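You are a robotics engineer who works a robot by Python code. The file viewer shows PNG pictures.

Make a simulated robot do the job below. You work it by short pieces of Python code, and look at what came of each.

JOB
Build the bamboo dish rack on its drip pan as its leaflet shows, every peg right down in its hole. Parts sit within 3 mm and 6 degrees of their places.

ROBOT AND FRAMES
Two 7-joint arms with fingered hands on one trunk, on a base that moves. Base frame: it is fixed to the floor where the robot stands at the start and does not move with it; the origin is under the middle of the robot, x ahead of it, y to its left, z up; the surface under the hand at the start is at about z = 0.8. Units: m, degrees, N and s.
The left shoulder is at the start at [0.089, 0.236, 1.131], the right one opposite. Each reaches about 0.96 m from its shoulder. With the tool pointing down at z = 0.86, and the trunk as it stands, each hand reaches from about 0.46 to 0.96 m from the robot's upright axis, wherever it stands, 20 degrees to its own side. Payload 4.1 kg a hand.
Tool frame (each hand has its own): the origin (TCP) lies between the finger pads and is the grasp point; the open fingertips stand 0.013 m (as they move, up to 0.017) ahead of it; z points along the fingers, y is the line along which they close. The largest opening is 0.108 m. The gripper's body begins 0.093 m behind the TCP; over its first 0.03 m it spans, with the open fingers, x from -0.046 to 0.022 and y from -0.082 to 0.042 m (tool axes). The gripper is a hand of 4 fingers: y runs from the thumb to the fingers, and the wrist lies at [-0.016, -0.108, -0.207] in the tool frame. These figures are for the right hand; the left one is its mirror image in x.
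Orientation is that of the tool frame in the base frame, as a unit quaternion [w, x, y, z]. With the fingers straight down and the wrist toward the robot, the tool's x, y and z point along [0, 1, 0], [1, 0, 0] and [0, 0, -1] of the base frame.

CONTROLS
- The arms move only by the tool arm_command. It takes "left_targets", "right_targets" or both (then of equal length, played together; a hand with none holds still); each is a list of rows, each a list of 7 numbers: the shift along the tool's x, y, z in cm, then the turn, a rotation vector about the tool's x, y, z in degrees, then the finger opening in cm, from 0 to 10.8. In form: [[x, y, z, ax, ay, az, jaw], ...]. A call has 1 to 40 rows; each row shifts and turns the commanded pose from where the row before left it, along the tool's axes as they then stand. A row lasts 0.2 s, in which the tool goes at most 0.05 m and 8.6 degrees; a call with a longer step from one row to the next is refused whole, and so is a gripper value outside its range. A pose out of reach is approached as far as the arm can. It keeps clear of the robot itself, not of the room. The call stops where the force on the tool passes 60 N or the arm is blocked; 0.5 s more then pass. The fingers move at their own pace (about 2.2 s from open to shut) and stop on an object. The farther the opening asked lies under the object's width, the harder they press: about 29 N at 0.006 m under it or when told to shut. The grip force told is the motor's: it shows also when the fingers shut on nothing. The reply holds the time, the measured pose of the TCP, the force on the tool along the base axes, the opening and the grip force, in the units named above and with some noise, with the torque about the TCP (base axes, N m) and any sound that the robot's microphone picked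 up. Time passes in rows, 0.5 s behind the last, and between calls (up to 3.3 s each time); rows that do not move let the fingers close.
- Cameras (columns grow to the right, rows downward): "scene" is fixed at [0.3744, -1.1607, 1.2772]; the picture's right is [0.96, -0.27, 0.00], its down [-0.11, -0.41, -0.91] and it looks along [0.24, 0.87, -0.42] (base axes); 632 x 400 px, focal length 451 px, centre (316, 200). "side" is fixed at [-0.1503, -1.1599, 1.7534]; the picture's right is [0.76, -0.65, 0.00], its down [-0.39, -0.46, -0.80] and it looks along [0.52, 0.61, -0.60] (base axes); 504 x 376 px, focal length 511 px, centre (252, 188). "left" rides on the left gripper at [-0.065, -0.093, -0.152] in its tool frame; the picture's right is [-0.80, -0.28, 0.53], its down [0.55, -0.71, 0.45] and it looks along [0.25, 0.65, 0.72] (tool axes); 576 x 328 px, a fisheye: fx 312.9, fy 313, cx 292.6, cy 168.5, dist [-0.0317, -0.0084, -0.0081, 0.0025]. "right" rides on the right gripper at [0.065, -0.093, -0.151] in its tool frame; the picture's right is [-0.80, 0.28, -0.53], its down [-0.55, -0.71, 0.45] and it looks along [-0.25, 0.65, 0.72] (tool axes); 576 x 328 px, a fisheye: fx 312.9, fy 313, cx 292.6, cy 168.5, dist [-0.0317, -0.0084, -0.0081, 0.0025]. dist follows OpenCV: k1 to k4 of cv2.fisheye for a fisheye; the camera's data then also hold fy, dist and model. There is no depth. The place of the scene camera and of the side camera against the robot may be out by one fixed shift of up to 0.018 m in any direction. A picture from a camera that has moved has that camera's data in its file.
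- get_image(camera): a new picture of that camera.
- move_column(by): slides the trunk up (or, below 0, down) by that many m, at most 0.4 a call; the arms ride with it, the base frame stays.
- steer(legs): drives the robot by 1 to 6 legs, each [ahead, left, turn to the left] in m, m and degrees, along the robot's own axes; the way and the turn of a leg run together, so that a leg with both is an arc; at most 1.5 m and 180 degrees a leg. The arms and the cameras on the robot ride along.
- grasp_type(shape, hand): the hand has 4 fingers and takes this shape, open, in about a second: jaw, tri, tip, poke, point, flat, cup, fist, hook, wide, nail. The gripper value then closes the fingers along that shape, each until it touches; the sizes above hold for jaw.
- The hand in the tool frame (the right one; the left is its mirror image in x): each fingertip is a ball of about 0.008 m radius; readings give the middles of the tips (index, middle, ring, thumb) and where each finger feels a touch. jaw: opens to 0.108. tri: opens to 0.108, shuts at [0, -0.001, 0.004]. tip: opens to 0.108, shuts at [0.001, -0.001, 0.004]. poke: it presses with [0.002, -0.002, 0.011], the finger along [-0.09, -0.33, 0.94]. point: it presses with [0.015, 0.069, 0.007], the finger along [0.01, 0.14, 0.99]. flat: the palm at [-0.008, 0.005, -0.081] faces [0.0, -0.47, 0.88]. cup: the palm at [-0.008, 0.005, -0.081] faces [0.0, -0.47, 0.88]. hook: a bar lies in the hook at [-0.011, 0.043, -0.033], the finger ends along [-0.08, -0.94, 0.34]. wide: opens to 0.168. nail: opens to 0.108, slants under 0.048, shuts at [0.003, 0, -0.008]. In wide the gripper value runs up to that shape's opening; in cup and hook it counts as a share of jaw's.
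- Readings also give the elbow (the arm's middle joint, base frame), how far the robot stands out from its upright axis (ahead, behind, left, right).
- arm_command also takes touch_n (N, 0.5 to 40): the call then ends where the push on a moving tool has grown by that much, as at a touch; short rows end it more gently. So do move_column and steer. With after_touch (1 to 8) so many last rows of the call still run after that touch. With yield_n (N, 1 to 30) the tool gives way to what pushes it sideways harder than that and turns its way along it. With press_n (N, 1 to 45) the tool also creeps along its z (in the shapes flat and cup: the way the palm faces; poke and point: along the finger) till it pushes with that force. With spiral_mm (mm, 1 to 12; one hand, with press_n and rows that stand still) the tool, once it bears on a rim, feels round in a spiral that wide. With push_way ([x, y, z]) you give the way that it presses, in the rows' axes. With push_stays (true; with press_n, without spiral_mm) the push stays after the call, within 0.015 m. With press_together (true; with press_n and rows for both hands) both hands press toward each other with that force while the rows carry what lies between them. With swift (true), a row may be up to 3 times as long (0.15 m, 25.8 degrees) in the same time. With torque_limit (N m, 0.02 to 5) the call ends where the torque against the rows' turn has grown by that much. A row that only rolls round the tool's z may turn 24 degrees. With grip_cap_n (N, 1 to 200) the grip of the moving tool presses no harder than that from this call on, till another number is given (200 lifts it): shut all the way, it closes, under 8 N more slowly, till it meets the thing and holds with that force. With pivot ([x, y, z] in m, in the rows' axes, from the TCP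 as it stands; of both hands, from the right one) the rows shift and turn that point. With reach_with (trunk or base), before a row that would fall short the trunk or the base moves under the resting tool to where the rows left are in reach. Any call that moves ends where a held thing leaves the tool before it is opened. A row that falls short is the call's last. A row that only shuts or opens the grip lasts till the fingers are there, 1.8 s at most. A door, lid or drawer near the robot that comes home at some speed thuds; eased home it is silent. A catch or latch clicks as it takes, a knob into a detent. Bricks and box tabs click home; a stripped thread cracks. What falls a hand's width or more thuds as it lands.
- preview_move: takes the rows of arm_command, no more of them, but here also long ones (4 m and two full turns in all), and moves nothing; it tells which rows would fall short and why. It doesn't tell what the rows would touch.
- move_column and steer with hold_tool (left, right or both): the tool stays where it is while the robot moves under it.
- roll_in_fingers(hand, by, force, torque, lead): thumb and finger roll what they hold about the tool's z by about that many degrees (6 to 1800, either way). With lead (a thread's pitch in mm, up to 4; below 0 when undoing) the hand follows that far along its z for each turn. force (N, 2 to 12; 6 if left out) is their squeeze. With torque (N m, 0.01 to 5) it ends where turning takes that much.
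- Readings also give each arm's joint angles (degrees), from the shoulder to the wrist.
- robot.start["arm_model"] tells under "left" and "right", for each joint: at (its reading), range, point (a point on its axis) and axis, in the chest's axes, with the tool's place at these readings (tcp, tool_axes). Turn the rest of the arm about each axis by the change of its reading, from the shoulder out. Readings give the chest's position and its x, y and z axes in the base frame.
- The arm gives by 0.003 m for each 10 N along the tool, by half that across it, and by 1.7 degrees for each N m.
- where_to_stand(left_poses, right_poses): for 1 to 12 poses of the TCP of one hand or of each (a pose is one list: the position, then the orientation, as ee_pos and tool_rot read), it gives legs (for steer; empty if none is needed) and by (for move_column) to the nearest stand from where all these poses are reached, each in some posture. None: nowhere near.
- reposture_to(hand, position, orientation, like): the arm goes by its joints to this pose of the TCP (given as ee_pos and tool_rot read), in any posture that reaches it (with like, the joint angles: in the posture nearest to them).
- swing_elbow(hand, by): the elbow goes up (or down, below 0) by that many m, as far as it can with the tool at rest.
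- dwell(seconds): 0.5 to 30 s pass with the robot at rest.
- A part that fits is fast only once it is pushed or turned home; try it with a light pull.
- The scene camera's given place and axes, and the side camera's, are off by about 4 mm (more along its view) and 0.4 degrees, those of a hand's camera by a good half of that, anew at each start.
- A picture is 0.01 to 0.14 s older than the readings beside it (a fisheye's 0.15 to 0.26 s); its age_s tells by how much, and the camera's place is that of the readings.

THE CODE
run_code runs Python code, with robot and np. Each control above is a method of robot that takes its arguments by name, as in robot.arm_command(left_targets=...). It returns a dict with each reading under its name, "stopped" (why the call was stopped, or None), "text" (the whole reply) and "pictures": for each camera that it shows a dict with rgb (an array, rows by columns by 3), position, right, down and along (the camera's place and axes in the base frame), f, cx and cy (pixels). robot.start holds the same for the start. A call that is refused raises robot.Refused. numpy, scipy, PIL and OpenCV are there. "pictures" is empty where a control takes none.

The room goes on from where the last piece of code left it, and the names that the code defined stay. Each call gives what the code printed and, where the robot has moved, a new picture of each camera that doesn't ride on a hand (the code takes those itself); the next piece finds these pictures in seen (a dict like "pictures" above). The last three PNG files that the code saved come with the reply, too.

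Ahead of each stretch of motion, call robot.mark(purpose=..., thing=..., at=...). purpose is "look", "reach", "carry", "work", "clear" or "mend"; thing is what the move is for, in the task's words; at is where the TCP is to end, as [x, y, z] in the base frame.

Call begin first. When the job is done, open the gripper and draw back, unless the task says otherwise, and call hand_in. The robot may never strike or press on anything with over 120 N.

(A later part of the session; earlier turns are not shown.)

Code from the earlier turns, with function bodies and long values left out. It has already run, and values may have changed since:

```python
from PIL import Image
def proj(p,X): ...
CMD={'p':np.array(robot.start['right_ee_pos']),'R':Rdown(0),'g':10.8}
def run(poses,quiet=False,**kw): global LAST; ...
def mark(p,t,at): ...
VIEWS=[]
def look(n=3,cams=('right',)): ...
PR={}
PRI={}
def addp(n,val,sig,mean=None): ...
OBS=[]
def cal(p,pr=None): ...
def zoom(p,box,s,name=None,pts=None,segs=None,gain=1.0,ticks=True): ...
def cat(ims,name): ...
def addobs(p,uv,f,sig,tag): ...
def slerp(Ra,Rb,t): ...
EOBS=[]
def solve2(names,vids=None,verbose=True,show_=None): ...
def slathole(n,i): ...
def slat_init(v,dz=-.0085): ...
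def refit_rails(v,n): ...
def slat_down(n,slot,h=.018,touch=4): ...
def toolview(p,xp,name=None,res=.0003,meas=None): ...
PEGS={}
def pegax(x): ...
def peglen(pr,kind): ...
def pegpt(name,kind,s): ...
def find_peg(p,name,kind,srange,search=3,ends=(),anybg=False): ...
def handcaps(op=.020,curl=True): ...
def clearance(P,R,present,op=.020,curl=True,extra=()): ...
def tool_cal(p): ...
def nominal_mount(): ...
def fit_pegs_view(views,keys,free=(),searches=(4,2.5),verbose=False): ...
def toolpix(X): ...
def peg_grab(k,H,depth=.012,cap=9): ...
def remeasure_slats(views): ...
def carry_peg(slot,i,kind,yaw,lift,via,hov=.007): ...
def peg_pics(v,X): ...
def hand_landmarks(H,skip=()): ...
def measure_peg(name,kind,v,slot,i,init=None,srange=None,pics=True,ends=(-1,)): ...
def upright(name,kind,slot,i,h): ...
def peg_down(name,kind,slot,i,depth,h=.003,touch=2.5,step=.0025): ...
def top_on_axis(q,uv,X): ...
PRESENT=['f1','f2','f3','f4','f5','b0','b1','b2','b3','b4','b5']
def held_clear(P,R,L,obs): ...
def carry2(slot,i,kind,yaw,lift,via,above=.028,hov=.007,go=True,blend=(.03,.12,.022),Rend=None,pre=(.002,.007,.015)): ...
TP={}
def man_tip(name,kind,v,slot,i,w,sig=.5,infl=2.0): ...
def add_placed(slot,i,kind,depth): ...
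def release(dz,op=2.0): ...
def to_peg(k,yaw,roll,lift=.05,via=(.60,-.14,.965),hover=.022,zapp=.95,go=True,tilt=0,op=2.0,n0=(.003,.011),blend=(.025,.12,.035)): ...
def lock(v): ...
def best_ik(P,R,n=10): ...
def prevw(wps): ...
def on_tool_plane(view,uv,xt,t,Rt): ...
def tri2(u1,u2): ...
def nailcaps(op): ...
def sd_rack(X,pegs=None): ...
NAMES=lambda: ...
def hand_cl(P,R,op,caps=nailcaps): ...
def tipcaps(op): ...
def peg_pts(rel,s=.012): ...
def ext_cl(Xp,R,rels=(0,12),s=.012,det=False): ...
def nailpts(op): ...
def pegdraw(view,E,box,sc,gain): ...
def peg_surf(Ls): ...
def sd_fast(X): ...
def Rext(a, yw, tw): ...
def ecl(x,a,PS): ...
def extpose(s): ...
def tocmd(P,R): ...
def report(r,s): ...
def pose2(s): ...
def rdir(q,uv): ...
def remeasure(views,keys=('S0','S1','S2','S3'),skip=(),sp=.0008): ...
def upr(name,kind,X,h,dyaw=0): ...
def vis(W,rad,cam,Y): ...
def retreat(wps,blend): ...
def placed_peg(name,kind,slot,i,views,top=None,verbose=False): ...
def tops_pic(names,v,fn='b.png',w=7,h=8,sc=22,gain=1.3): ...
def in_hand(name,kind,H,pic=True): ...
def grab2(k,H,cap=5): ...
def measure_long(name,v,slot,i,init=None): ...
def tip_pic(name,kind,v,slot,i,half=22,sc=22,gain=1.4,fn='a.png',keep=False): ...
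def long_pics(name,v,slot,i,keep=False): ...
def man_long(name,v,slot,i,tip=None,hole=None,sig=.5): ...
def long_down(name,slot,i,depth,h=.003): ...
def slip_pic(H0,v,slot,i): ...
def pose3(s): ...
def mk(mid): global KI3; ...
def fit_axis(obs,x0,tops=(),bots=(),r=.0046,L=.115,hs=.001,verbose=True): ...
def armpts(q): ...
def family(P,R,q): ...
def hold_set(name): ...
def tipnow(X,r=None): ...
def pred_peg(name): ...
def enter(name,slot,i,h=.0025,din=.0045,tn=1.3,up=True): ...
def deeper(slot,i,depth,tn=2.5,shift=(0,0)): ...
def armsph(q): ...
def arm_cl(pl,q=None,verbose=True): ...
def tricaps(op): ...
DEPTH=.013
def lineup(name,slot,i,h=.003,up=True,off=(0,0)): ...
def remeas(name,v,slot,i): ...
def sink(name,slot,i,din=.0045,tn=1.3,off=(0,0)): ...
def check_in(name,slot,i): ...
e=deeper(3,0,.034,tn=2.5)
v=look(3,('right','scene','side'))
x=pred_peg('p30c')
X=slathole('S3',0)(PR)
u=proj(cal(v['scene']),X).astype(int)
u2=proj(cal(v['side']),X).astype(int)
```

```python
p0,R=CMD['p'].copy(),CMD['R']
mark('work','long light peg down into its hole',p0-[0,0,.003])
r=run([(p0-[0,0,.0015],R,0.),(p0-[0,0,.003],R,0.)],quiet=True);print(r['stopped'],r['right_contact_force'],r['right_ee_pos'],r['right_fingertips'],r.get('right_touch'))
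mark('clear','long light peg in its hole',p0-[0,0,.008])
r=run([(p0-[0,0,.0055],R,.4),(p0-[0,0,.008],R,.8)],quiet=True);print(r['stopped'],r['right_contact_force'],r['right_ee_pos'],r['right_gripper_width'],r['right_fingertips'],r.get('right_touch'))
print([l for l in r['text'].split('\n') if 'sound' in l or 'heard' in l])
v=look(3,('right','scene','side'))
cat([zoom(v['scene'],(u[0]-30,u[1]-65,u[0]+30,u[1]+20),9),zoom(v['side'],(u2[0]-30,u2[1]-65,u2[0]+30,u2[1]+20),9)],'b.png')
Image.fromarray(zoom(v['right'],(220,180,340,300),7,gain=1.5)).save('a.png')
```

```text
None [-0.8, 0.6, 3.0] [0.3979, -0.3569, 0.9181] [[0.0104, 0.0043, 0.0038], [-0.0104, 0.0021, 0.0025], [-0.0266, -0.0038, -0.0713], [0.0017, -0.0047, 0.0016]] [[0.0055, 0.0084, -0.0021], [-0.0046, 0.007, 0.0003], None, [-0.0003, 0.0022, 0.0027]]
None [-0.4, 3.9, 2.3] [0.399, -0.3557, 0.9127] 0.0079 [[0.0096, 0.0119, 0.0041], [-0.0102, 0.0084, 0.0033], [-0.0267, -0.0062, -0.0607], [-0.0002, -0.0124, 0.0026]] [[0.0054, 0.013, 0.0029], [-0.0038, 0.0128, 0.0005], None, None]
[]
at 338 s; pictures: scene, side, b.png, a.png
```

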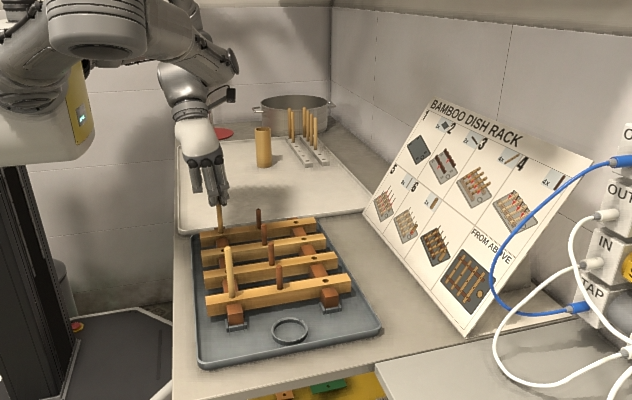

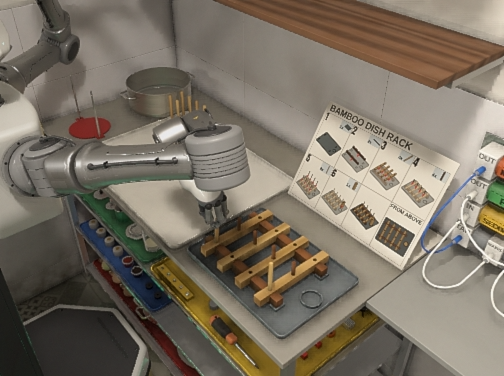

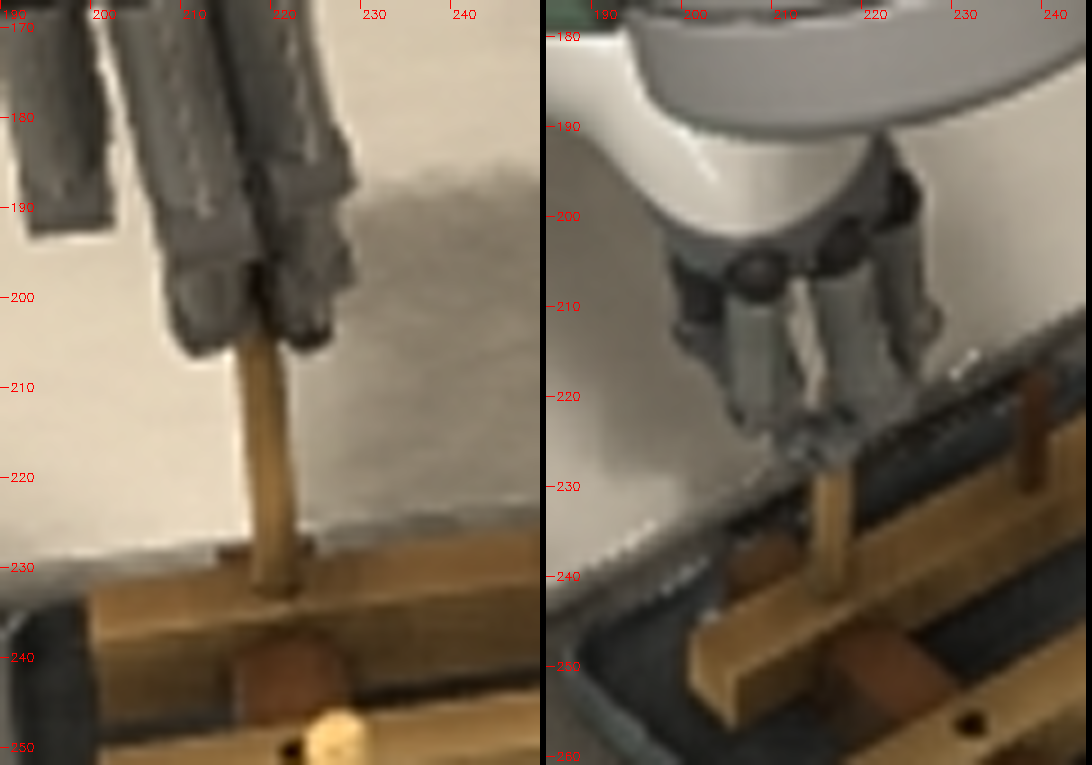

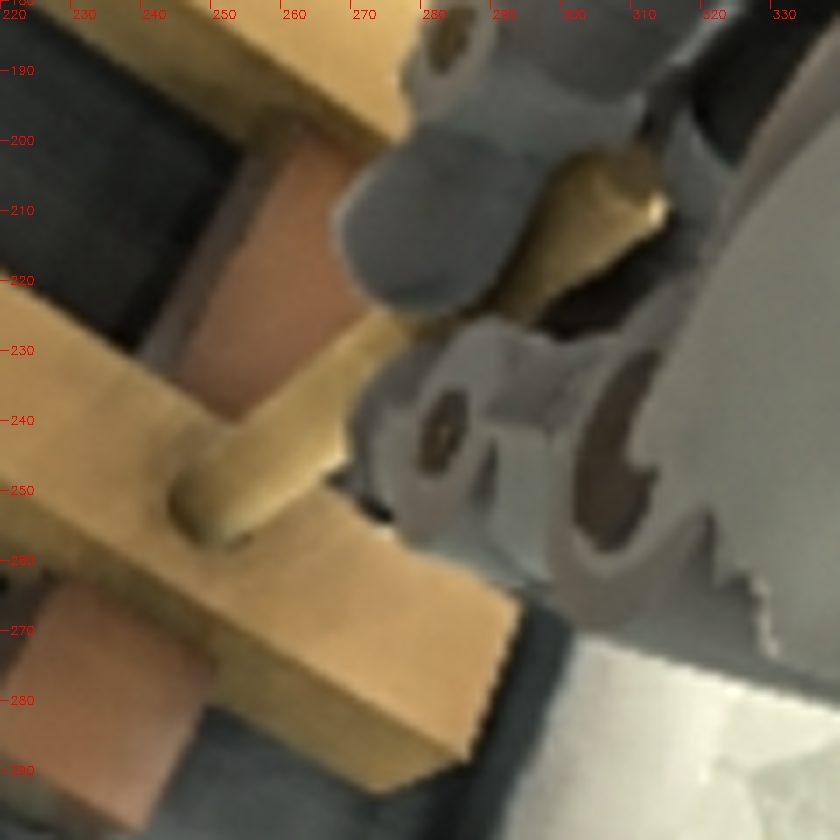

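```python
p0,R=CMD['p'].copy(),CMD['R']
print(hand_cl(p0-[0,0,.02],R,.024,tricaps))
mark('clear','long light peg in its hole',p0-[0,0,.018])
r=run([(p0-[0,0,dz],R,gg) for dz,gg in((.003,.8),(.007,.8),(.011,1.15),(.015,1.5),(.018,1.85),(.018,2.4))],quiet=True);print(r['stopped'],r['right_contact_force'],r['right_ee_pos'],r['right_gripper_width'],r['right_fingertips'],r.get('right_touch'))
print([l for l in r['text'].split('\n') if 'sound' in l or 'heard' in l])
v=look(3,('right','scene','side'))
cat([zoom(v['scene'],(u[0]-30,u[1]-65,u[0]+30,u[1]+20),9),zoom(v['side'],(u2[0]-30,u2[1]-65,u2[0]+30,u2[1]+20),9)],'b.png')
Image.fromarray(zoom(v['right'],(220,160,360,300),6,gain=1.5)).save('a.png')
```

```text
(np.float64(0.034263421350698146), 'S3', array([-0.028,  0.02 ,  0.004]))
None [-0.8, -0.6, -0.3] [0.3978, -0.3587, 0.894] 0.024 [[0.0097, 0.0199, 0.0038], [-0.0094, 0.02, 0.0038], [-0.0272, -0.008, -0.0604], [-0.0005, -0.0207, 0.0028]] None
[]
at 340 s; pictures: scene, side, b.png, a.png
```

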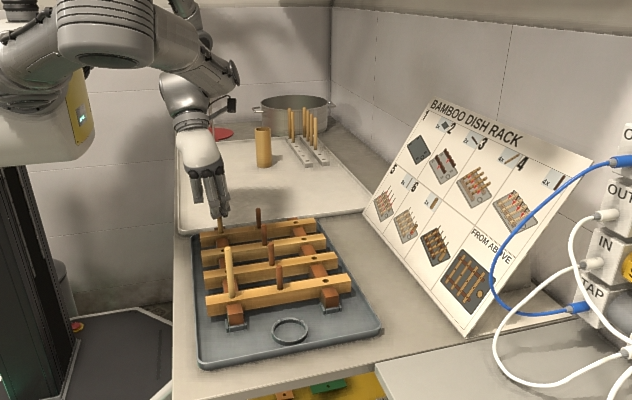

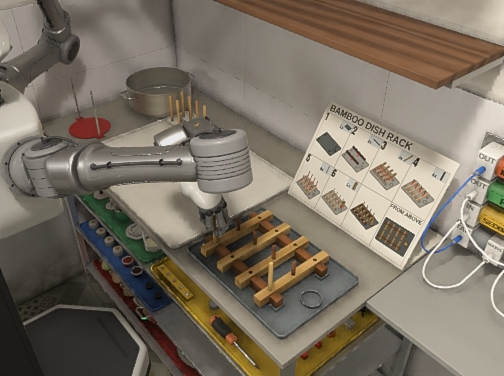

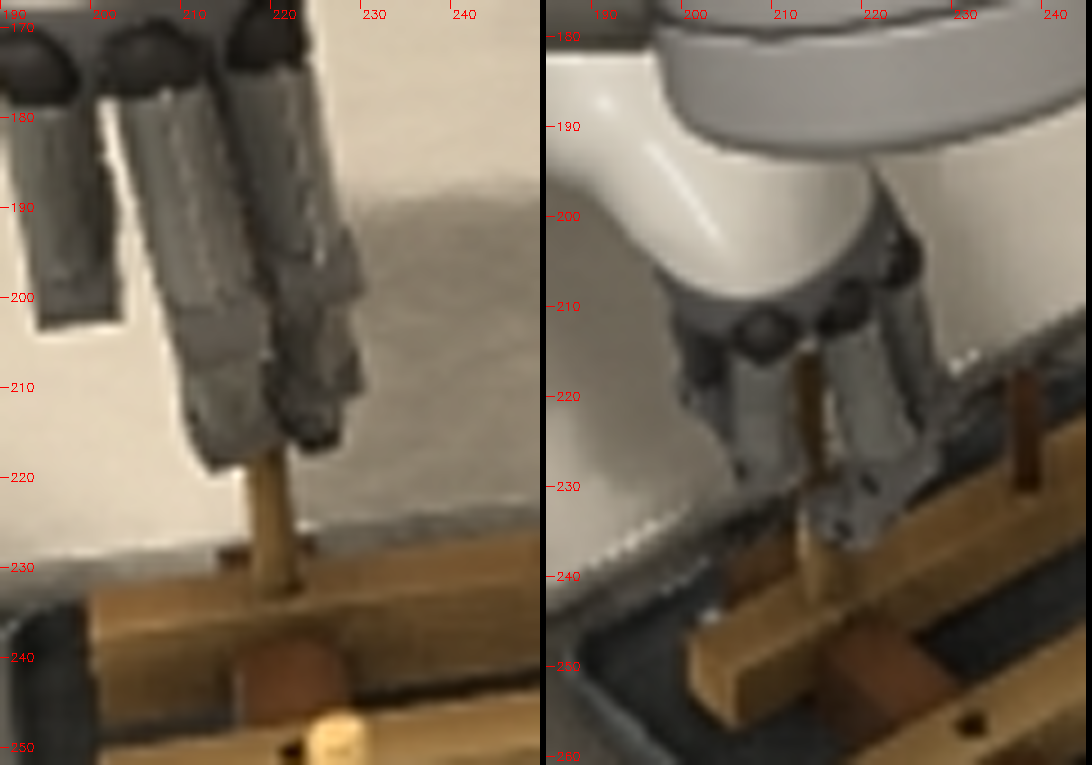

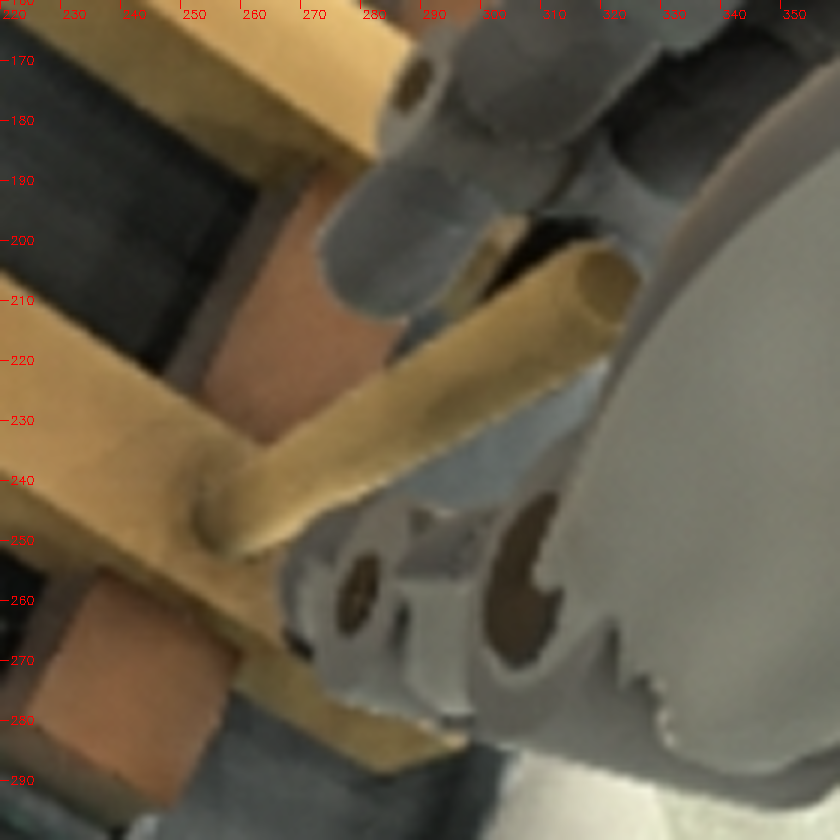

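```python
add_placed(3,0,'L',.029);PR['q00'][2]=.929
PINCH=np.array([.0000,.0012,.004])
v=to_peg('b2',-15,6,lift=.085,via=(.58,-.15,1.0),hover=.018,zapp=.975,op=2.4,n0=(.004,.014,.03,.048),blend=(.02,.12,.035))
if isinstance(v,dict):
    H=lock(v)
    x=placed_peg('q00m','L',0,0,[v['scene'],v['side']],top=.929,verbose=True)
    x=placed_peg('q30m','L',3,0,[v['scene'],v['side']],top=.929,verbose=True)
    tops_pic(['q00','q30'],v)
```

```text
rows 22 min clearance on the way 25.1 q30 at grip (np.float64(0.030855302813767624), 'b3')
22 rows: every row is in reach
right fingertips at the last pose, as now bent (base frame): [[0.747, 0.144, 0.94], [0.742, 0.126, 0.938], [0.708, 0.11, 1.0], [0.704, 0.144, 0.94]]
t 345.6 stopped: None | ee_pos=[0.7249, 0.1394, 0.9425] contact_force=[0.2, 0.3, -0.1] wrist_torque=[0.04, 0.01, 0.01] gripper_width=0.024 finger_force=0.0 joint angles=[101.7, 15.3, -85.0, 57.0, -110.2, 72.6, -95.6] elbow=[0.4654, -0.1655, 1.2064]
    ["right joints allow a turn about the tool's z of: [40.0, -60.0]", 'stops so far: 1, the hardest at 78 N']
    err mm [-3.8  2.5  0.8] deg [-0.16  0.23  0.2 ]
['f4', 'f5', 'b2', 'b3', 'b4', 'b5']
chi2 89.2 n 106
   v237 [-0.0006  0.0011  0.0016 -0.0577  0.0027  0.0858] +- [0.0003 0.0003 0.0003 0.074  0.0661 0.0665]
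chi2 96.2 n 112
   v237 [-0.0006  0.001   0.0019 -0.0097  0.0146  0.0707] +- [0.0003 0.0003 0.0003 0.0733 0.0654 0.0659]
tool by camera - measured mm [-0.2 -0.7 -1.5] cmd [-4.   1.8 -0.7]
chi2 16.8 n 25
   q00m [ 0.3987 -0.5727  0.9295 -0.0909 -0.0199] +- [0.0005 0.0007 0.0008 0.5108 0.8985]
chi2 29.3 n 80
   q30m [ 0.3993 -0.3606  0.9303 -0.0839 -1.0417] +- [0.0004 0.0007 0.0008 0.4561 0.9576]
at 346 s; pictures: scene, side, a.png, b.png
```

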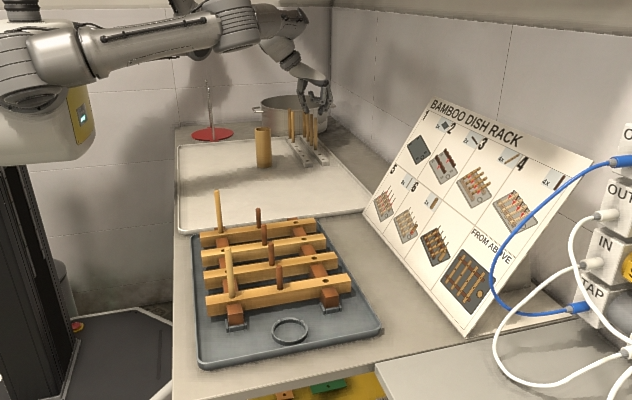

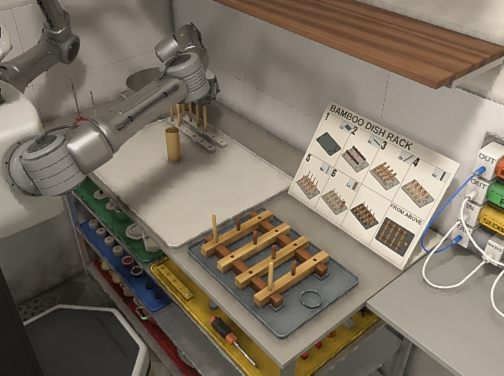

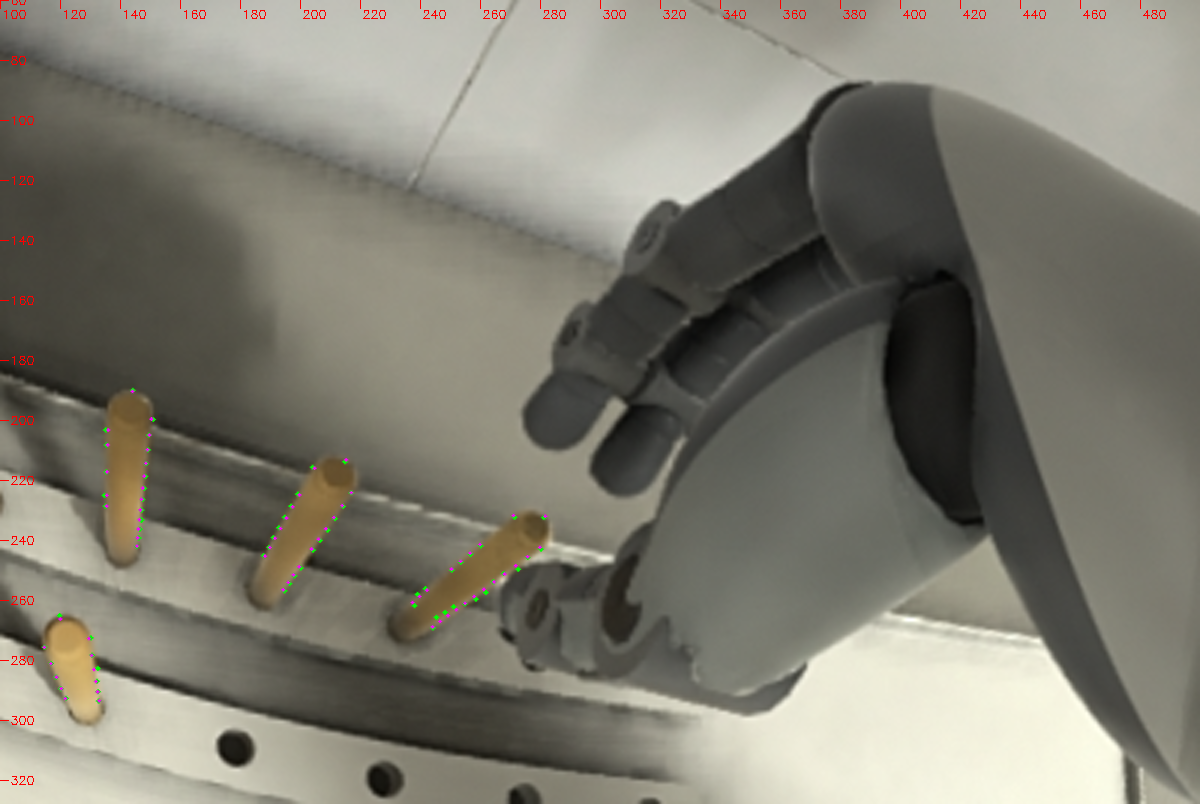

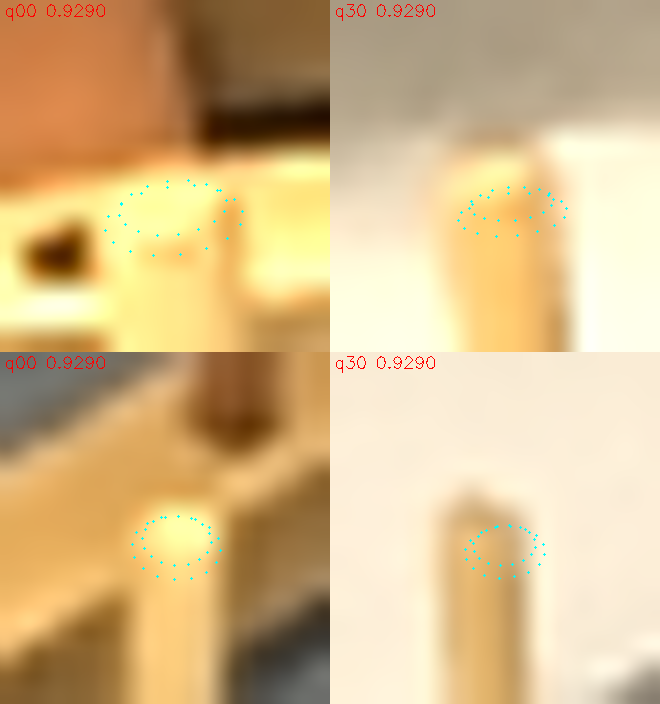

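```python
VS=v;remeasure([v['scene'],v['side']])
r=peg_grab('b2',H,depth=.013,cap=3)
if r is not None:
    Hh=look(3);Image.fromarray(zoom(Hh,(230,190,340,300),8,gain=1.6)).save('a.png')
    PRESENT.remove('b2')
    PINCH=np.array([.0003,.003,.0038])
    pl=carry2(2,0,'L',-80,.06,[[.60,-.15,.99],[.44,-.35,.99]],above=.025,hov=.008,go=False,blend=(.03,.06,.022))
```

```text
scene ('S0', 2) [325.6 280.8] 0.57 [ 0.2 -0.7  0. ]
   side ('S0', 2) [314.9 259.9] 0.48 [ 0.3 -1.4  0. ]
   scene ('S1', 0) [226.  271.7] 0.00 [-3.2 -1.2  0. ]
   scene ('S1', 2) [314.2 258.1] 0.50 [ 0.1 -0.8  0. ]
   side ('S1', 0) [250.6 272.4] 0.52 [-0.1 -1.8  0. ]
   side ('S1', 2) [295.1 244.8] 0.45 [-0.  -1.2  0. ]
   scene ('S2', 0) [222.8 250.7] 0.38 [-1.6 -1.2  0. ]
   scene ('S2', 2) [303.9 239.1] 0.45 [-0.2 -0.8  0. ]
   side ('S2', 0) [232.4 256.7] 0.45 [ 0.  -1.1  0. ]
   side ('S2', 2) [276.6 230.9] 0.44 [ 0.  -1.2  0. ]
   scene ('S3', 2) [295.6 222.5] 0.39 [-0.7 -1.1  0. ]
   side ('S3', 2) [259.6 217.8] 0.40 [-0.7 -1.7  0. ]
chi2 34.8 n 102
   S0 [  0.4738  -0.5721   0.843   -0.0005   0.0005 -89.9656] +- [0.0004 0.0006 0.0002 0.03   0.03   0.2818]
   S1 [  0.4742  -0.5014   0.8429   0.0078  -0.0145 -89.9166] +- [0.0004 0.0005 0.0002 0.03   0.03   0.2546]
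   S2 [  0.4731  -0.4316   0.8428   0.0026   0.0038 -89.8228] +- [0.0004 0.0005 0.0002 0.03   0.03   0.25  ]
   S3 [  0.474   -0.3618   0.8429  -0.0034   0.0191 -89.6725] +- [0.0005 0.0006 0.0002 0.03   0.03   0.2867]
move [  3.9  -1.8 -30.3]
t 348.5 stopped: None | ee_pos=[0.7304, 0.1357, 0.9126] contact_force=[0.2, -0.5, -0.1] wrist_torque=[-0.03, -0.03, -0.02] gripper_width=0.0012 finger_force=2.6 joint angles=[99.5, 14.4, -86.2, 56.2, -111.7, 70.5, -94.8] elbow=[0.4662, -0.1629, 1.1909]
    ["right joints allow a turn about the tool's z of: [40.0, -60.0]", 'stops so far: 1, the hardest at 78 N']
    err mm [-2.2  0.6  1.2] deg [-0.16  0.23  0.2 ]
[[0.0101, 0.0089, 0.0035], [-0.0091, 0.005, 0.0034], [-0.0268, -0.0072, -0.0634], [0.0008, -0.01, 0.0028]] [[0.0041, 0.005, 0.0042], [-0.0025, 0.0033, 0.0041], None, [0.0007, -0.0032, 0.0025]]
rows 23 peg clearance 20.6 q31 hand 31.5 b3 hand at bottom (np.float64(0.02478988396900796), 'q30')
23 rows: every row is in reach
right fingertips at the last pose, as now bent (base frame): [[0.407, -0.435, 0.955], [0.388, -0.434, 0.953], [0.361, -0.426, 1.018], [0.395, -0.418, 0.955]]
at 348 s; pictures: scene, side, a.png
```

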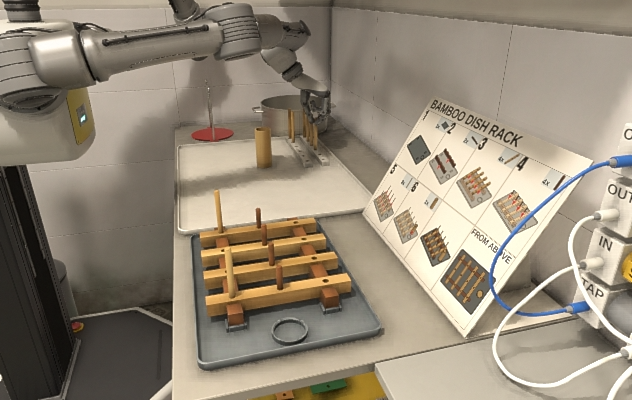

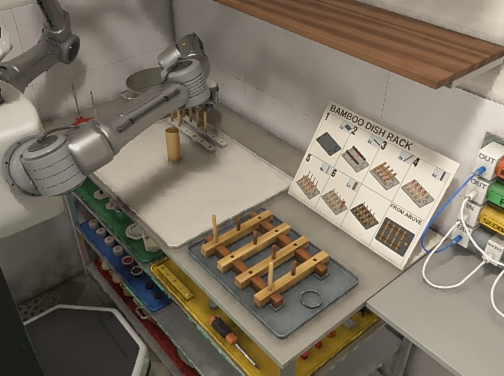

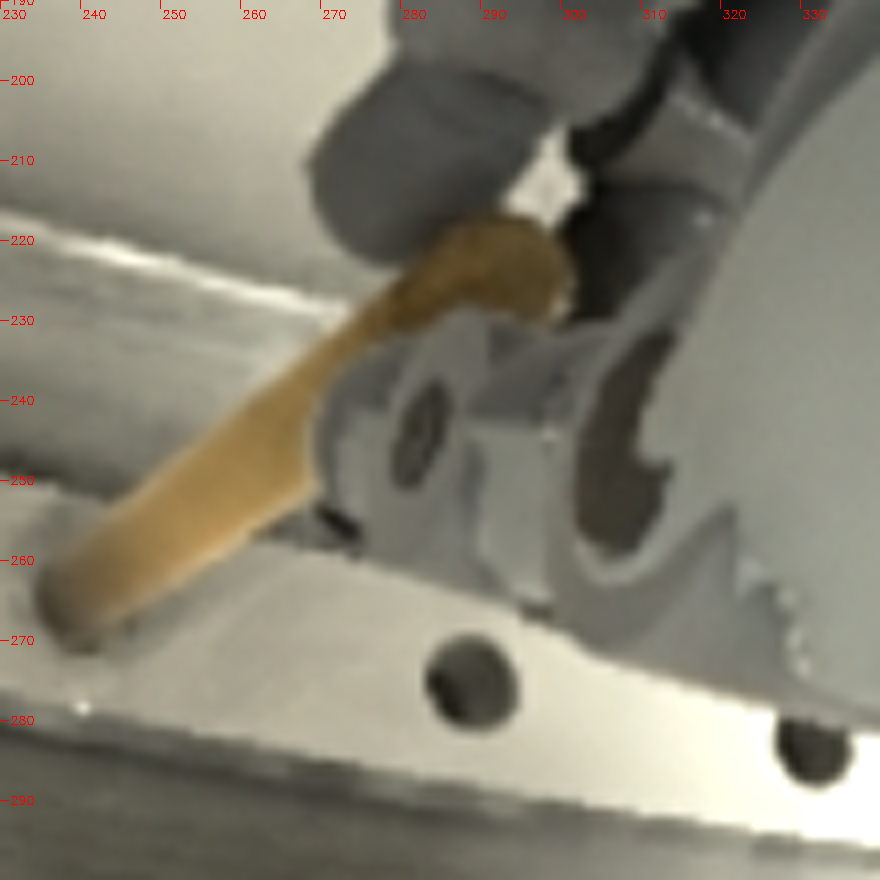

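```python
PINCH=np.array([.0005,.001,.0038])
v=carry2(2,0,'L',-80,.06,[[.60,-.15,.99],[.44,-.35,.995]],above=.025,hov=.008,blend=(.03,.06,.022))
if isinstance(v,dict):
    e=measure_long('p20a',v,2,0)
```

```text
rows 23 peg clearance 22.6 q31 hand 31.5 b3 hand at bottom (np.float64(0.02664623870195874), 'q30')
23 rows: every row is in reach
right fingertips at the last pose, as now bent (base frame): [[0.407, -0.437, 0.955], [0.388, -0.436, 0.953], [0.361, -0.428, 1.018], [0.395, -0.42, 0.955]]
t 354.9 stopped: None | ee_pos=[0.3956, -0.43, 0.9566] contact_force=[-1.5, -0.6, 0.6] wrist_torque=[0.03, 0.01, -0.03] gripper_width=0.0 finger_force=2.9 joint angles=[95.6, 101.8, -93.2, 137.2, -108.5, 99.1, -45.7] elbow=[0.1564, -0.5912, 1.2617]
    ["right joints allow a turn about the tool's z of: [260.0, -90.0]", 'stops so far: 1, the hardest at 78 N']
    err mm [-1.4  1.   0.1] deg [-0.19  0.    0.21]
[[0.0101, 0.0089, 0.0035], [-0.0086, 0.0048, 0.0054], [-0.0266, -0.0064, -0.0651], [0.0008, -0.01, 0.0028]] [[0.0058, 0.0052, 0.004], [-0.0034, 0.0036, 0.0057], None, [0.0014, -0.0035, 0.002]]
chi2 55.0 n 64
   p20a [ 0.3977 -0.4307  0.9727 -2.4031  0.2526] +- [0.0005 0.0012 0.0026 0.4105 1.0008]
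   landmarks 5 edges [('right', 20), ('scene', 30), ('side', 4)] tip-hole mm [ 4.4  0.6 15. ] lean [-2.4  0.3]
   tip centre in picture [508. 493.] hole [492. 634.]
at 355 s; pictures: scene, side, b.png, a.png
```

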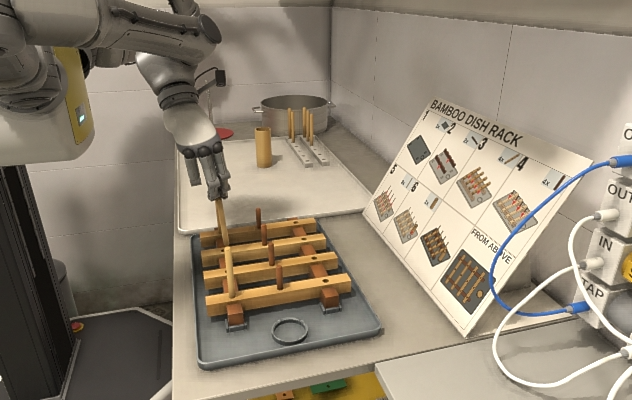

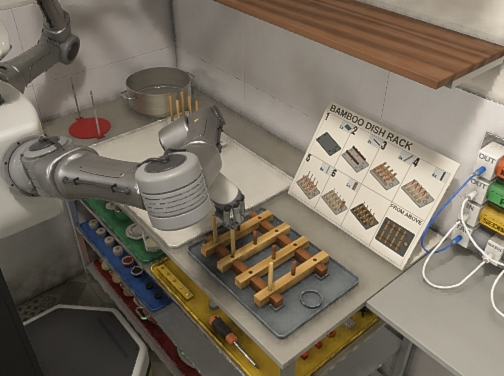

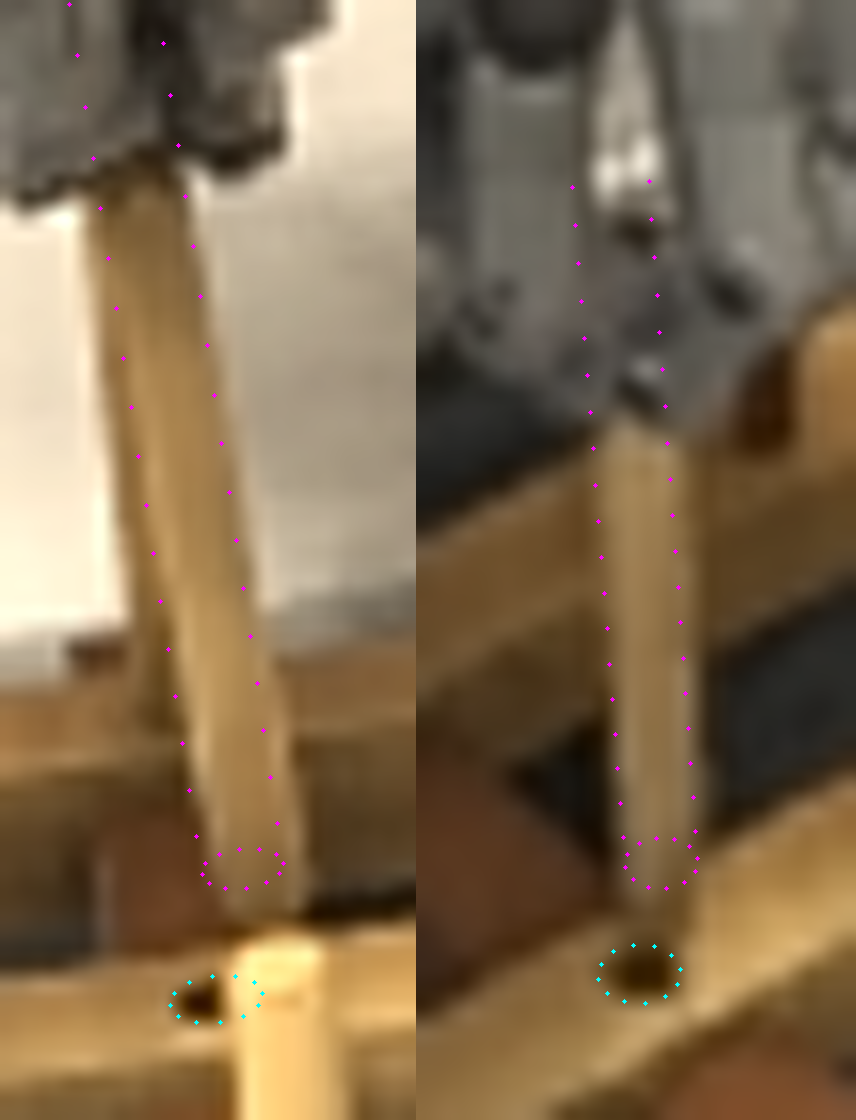

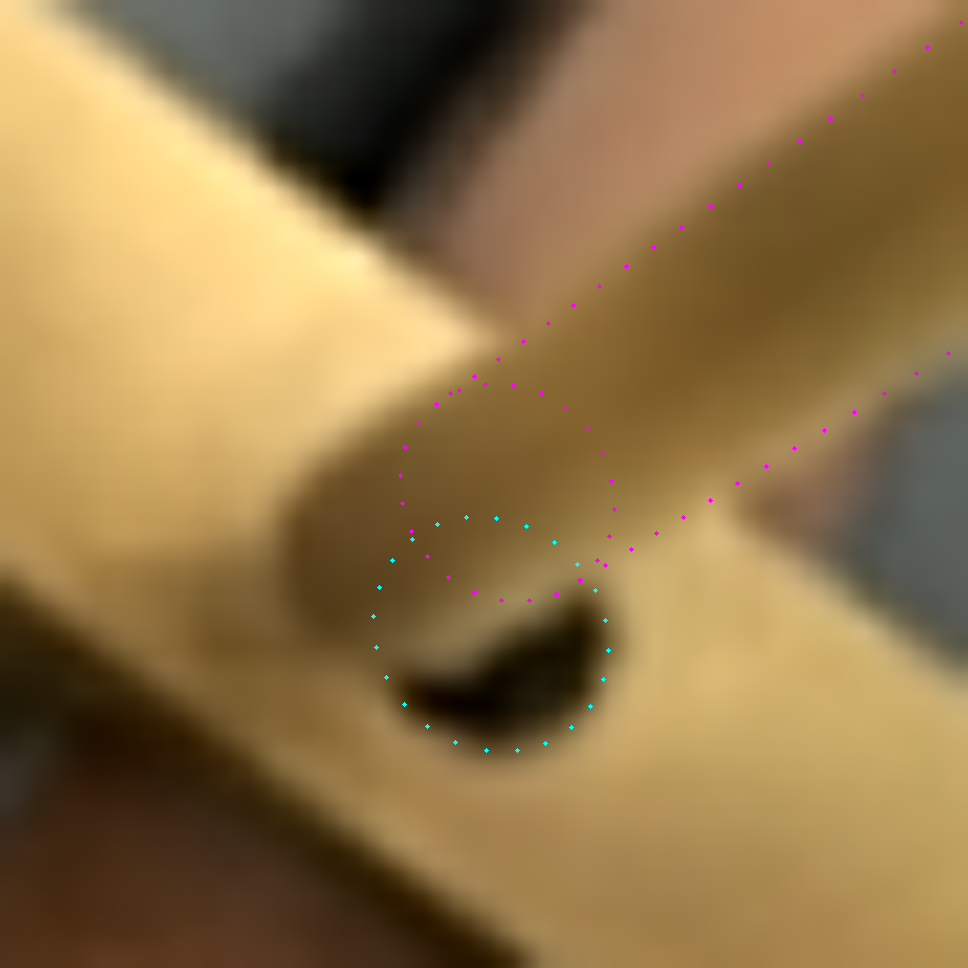

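```python
def refit(name,v,slot,i,tip=None,hole=None,sc=None,sd=None,zs=.0012,auto=('right','scene','side'),x0=None):
    H=v['right'];L=.115;ids=[p['id'] for p in v.values()];X=slathole('S%d'%slot,i)(PR)
    OBS[:]=[o for o in OBS if not(o[0] in ids and o[4]==(name,'tip'))]
    if hole is not None:
        OBS[:]=[o for o in OBS if not(o[0]==H['id'] and o[4]==('S%d'%slot,i))];addobs(H,np.array(hole)/TP['sc']+TP['o'],slathole('S%d'%slot,i),.25,('S%d'%slot,i))
    if tip is not None: addobs(H,np.array(tip)/TP['sc']+TP['o'],pegpt(name,'L',L-.001),.35,(name,'tip'))
    if sc is not None: addobs(v['scene'],np.array(sc)/TP['scene'][1]+TP['scene'][0][:2],pegpt(name,'L',L-.001),[.25][0],(name,'tip'))
    if sd is not None: addobs(v['side'],(np.array(sd)-[416,0])/TP['side'][1]+TP['side'][0][:2],pegpt(name,'L',L-.001),.4,(name,'tip'))
    if x0 is not None: addp(name,x0,[.0012,.0012,zs,5,5])
    EOBS[:]=[o for o in EOBS if o['tag']!=name];solve2([name],ids,False)
    for k,s in enumerate((2.5,2)):
        EOBS[:]=[o for o in EOBS if o['tag']!=name]
        for c in auto:
            o=find_peg(v[c],name,'L',(.02 if c=='right' else DEPTH+.012,.108),s if c=='right' else 1.3,ends=(),anybg=False)
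            if o is not None: EOBS.append(o)
        solve2([name],ids,k==1,show_=[name])
    B=pegpt(name,'L',None)(PR);print('   edges',[(VIEWS[o['vid']]['cam'],len(o['uv'])) for o in EOBS if o['tag']==name],'tip-hole mm',np.round((B-X)*1000,1),'lean',np.round(PR[name][3:],1))
    long_pics(name,v,slot,i,keep=True);return B-X
def x_by_tool(H):
    t,Rt=tool_cal(H);return np.r_[t+Rt@PINCH+[0,0,DEPTH],0,0]
print(x_by_tool(v['right']))
e=refit('p20a',v,2,0,tip=(388,570),hole=(494,636),sc=(264,902),sd=(664,893),x0=x_by_tool(v['right']),auto=('right','side'))
```

```text
[ 0.3973 -0.4311  0.9675  0.      0.    ]
chi2 17.5 n 39
   p20a [ 0.3979 -0.4313  0.9661 -3.163  -1.6722] +- [0.0005 0.0011 0.0004 0.2906 0.5906]
   edges [('right', 17), ('side', 4)] tip-hole mm [6.2 3.8 8.6] lean [-3.2 -1.7]
   tip centre in picture [390. 567.] hole [495. 638.]
at 355 s; pictures: b.png, a.png
```

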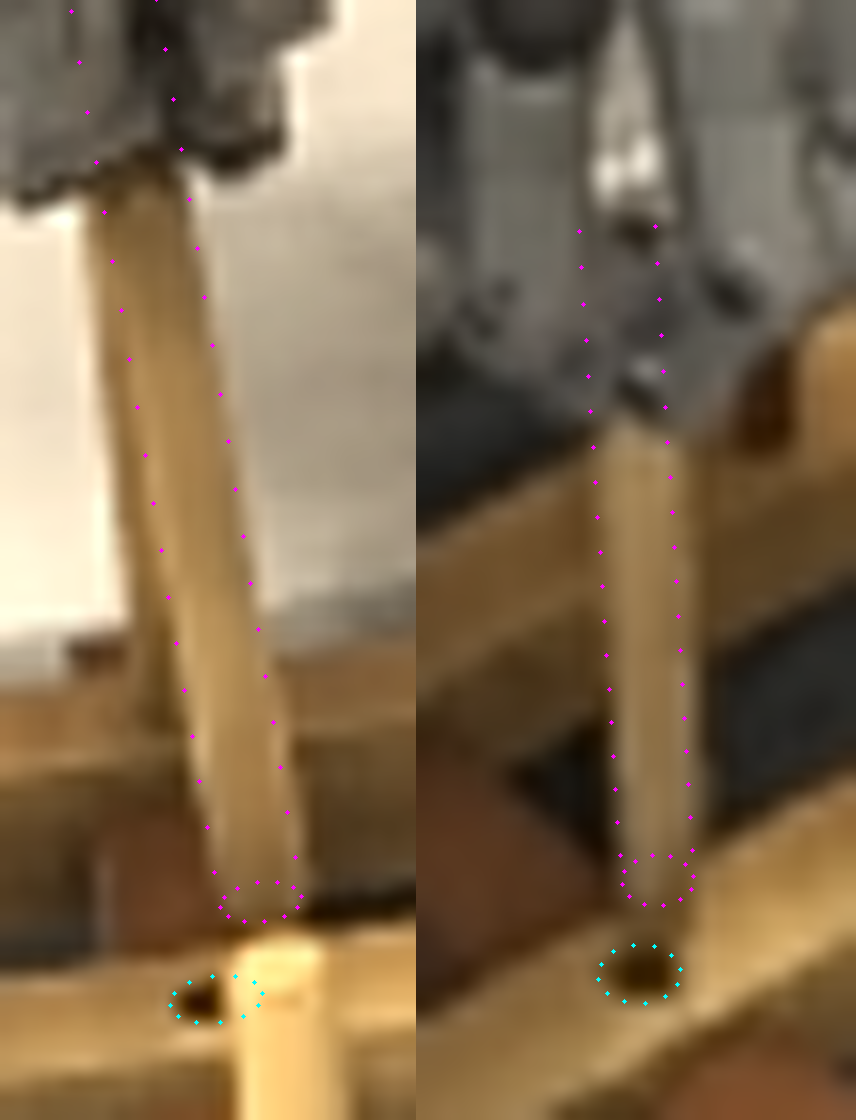

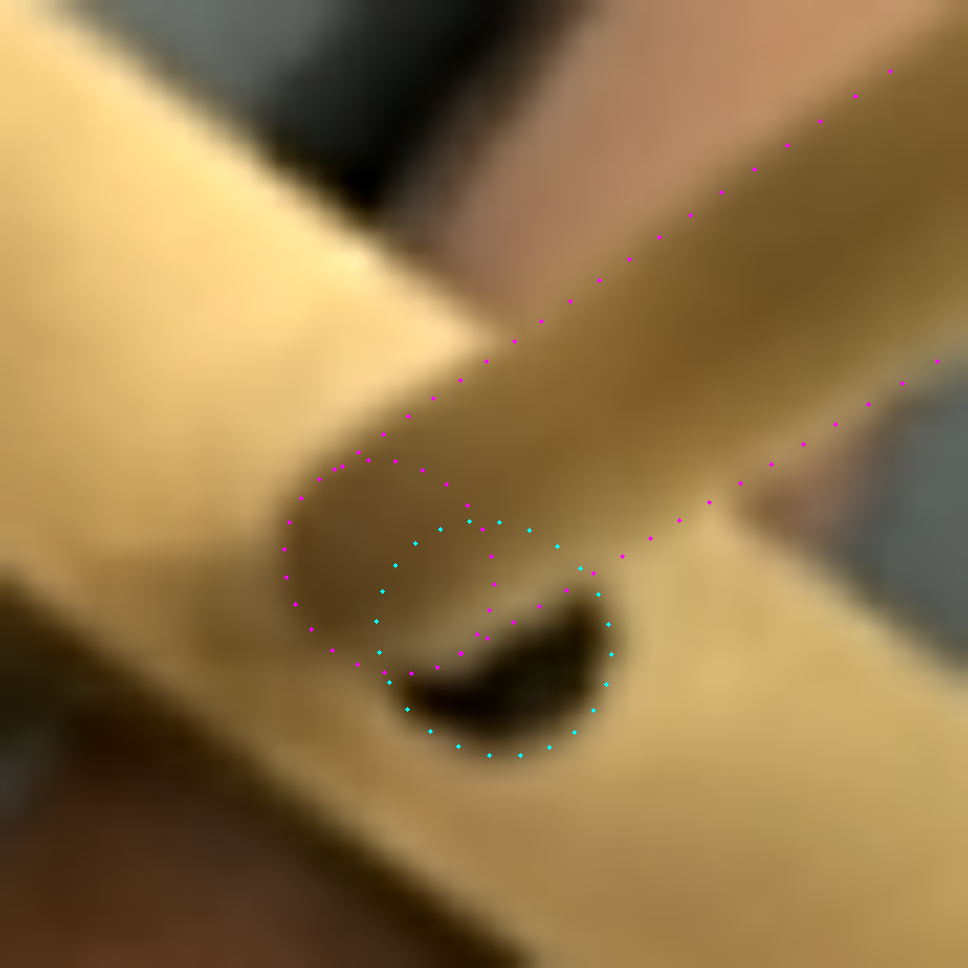

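```python
v=lineup('p20a',2,0,h=.003);e=remeas('p20b',v,2,0)
```

```text
lined up, tip-hole by the arm mm [ 0.3 -0.1  4.4] None [0.6, -0.2, -0.2] [[0.0101, 0.0089, 0.0035], [-0.0086, 0.0048, 0.0054], [-0.0266, -0.0064, -0.0651], [0.0013, -0.0085, 0.0028]] [[0.0063, 0.0071, 0.0046], [-0.0041, 0.0038, 0.0055], None, [0.0003, -0.0029, 0.0024]]
chi2 20.3 n 61
   p20b [ 0.3976 -0.4323  0.9625 -0.0182 -0.241 ] +- [0.0004 0.0009 0.001  0.3393 0.6875]
   landmarks 5 edges [('right', 16), ('scene', 29), ('side', 6)] tip-hole mm [-0.4  0.   4.7] lean [-0.  -0.2]
   tip centre in picture [498. 494.] hole [444. 519.]
at 356 s; pictures: scene, side, b.png, a.png
```

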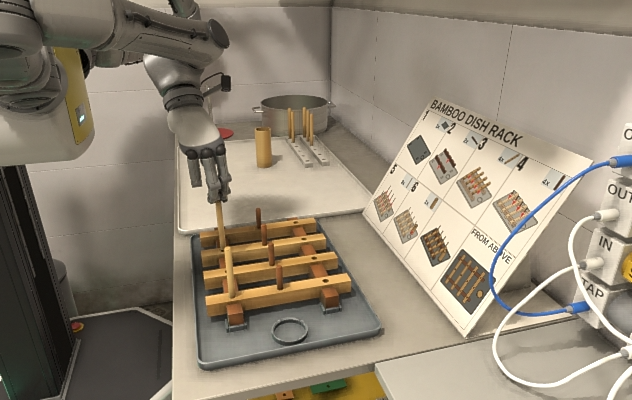

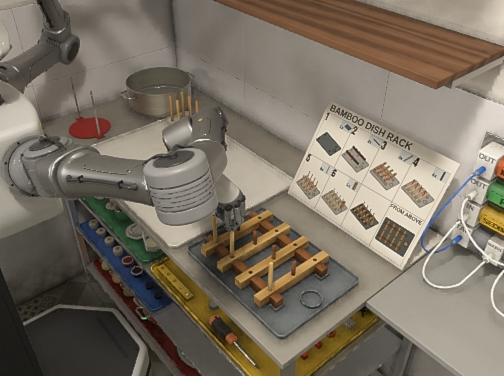

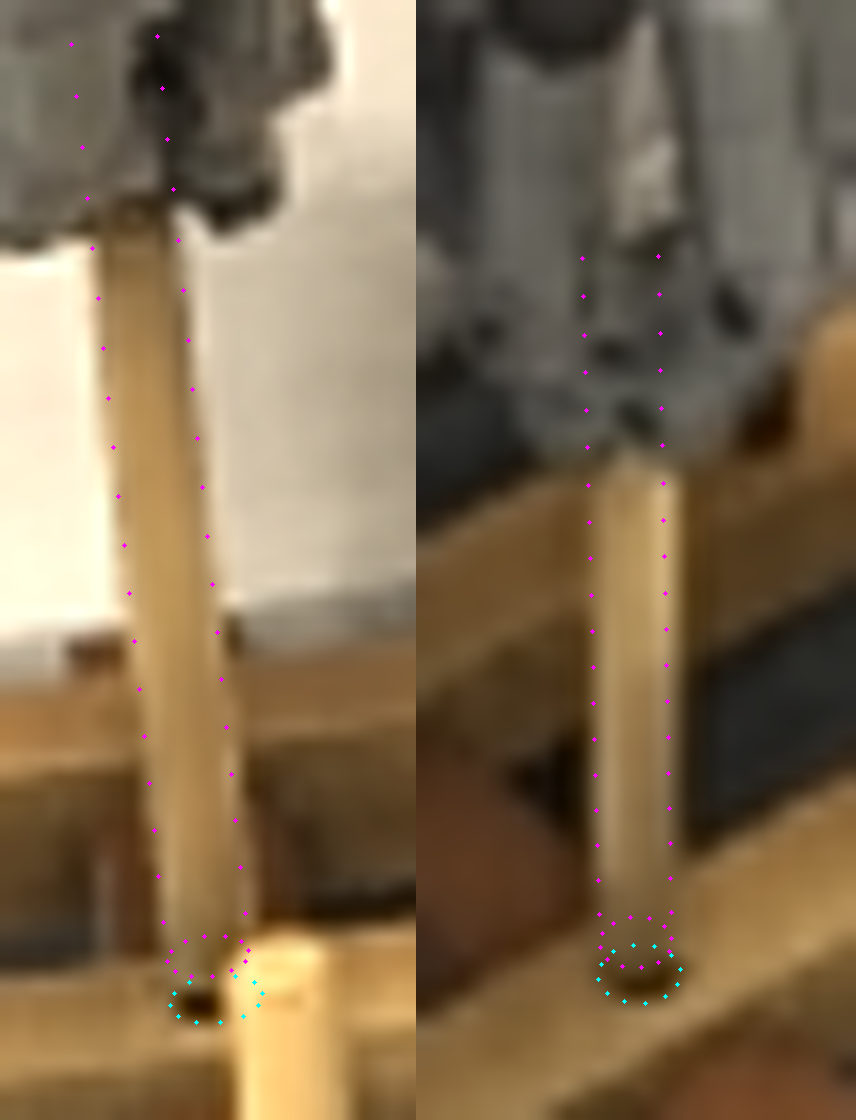

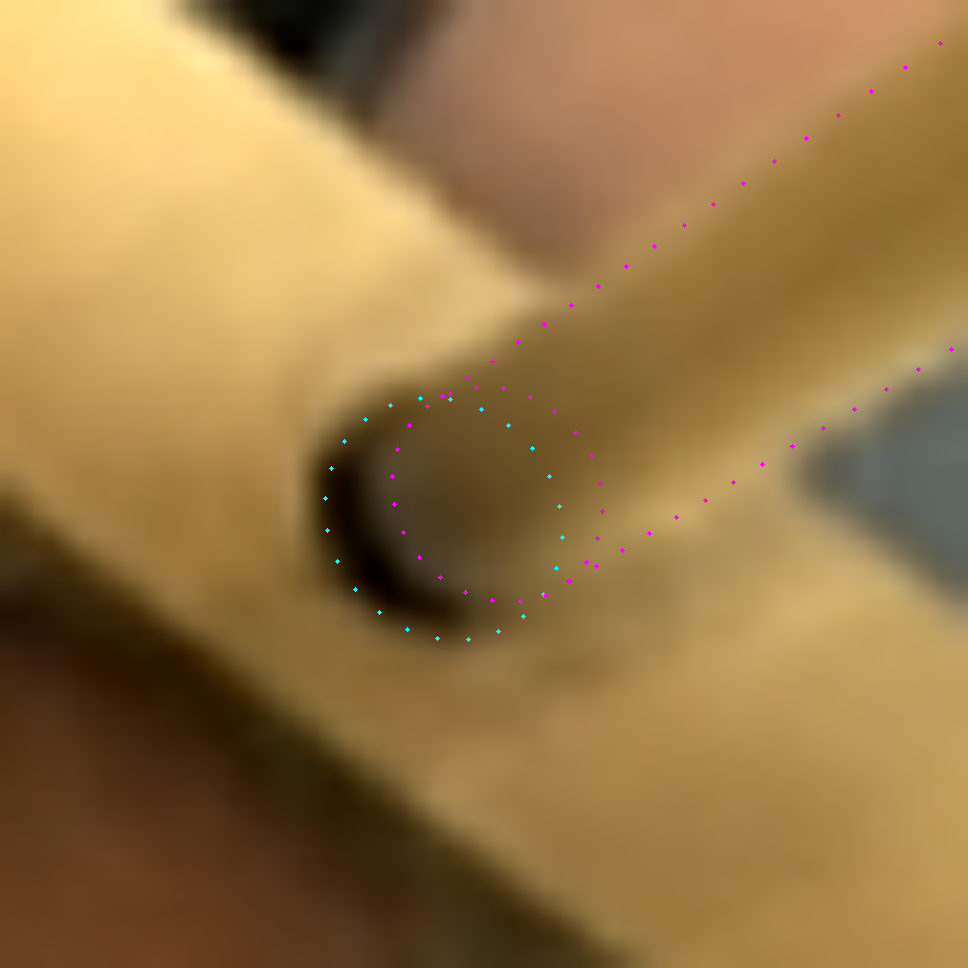

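```python
e=refit('p20b',v,2,0,tip=(479,497),hole=(433,515),auto=('right','side'))
if np.linalg.norm(e[:2])<.002:
    e=sink('p20b',2,0);v=check_in('p20c',2,0)
```

```text
chi2 15.5 n 36
   p20b [ 0.3975 -0.432   0.9622 -0.1282 -0.2518] +- [0.0005 0.001  0.0009 0.3149 0.5563]
   edges [('right', 16), ('side', 6)] tip-hole mm [-0.3  0.4  4.4] lean [-0.1 -0.3]
   tip centre in picture [483. 500.] hole [438. 517.]
   tip-hole mm [-1.1  1.3 -4.9] None [-0.6, -0.4, -0.5] [[0.0098, 0.0088, 0.0042], [-0.0086, 0.0048, 0.0054], [-0.0266, -0.0064, -0.0651], [0.0008, -0.01, 0.0041]] [[0.0062, 0.0047, 0.0036], [-0.003, 0.0042, 0.0051], None, [0.0014, -0.0027, 0.0041]]
   tip centre in picture [505. 501.] hole [532. 440.]
at 360 s; pictures: scene, side, b.png, a.png
```

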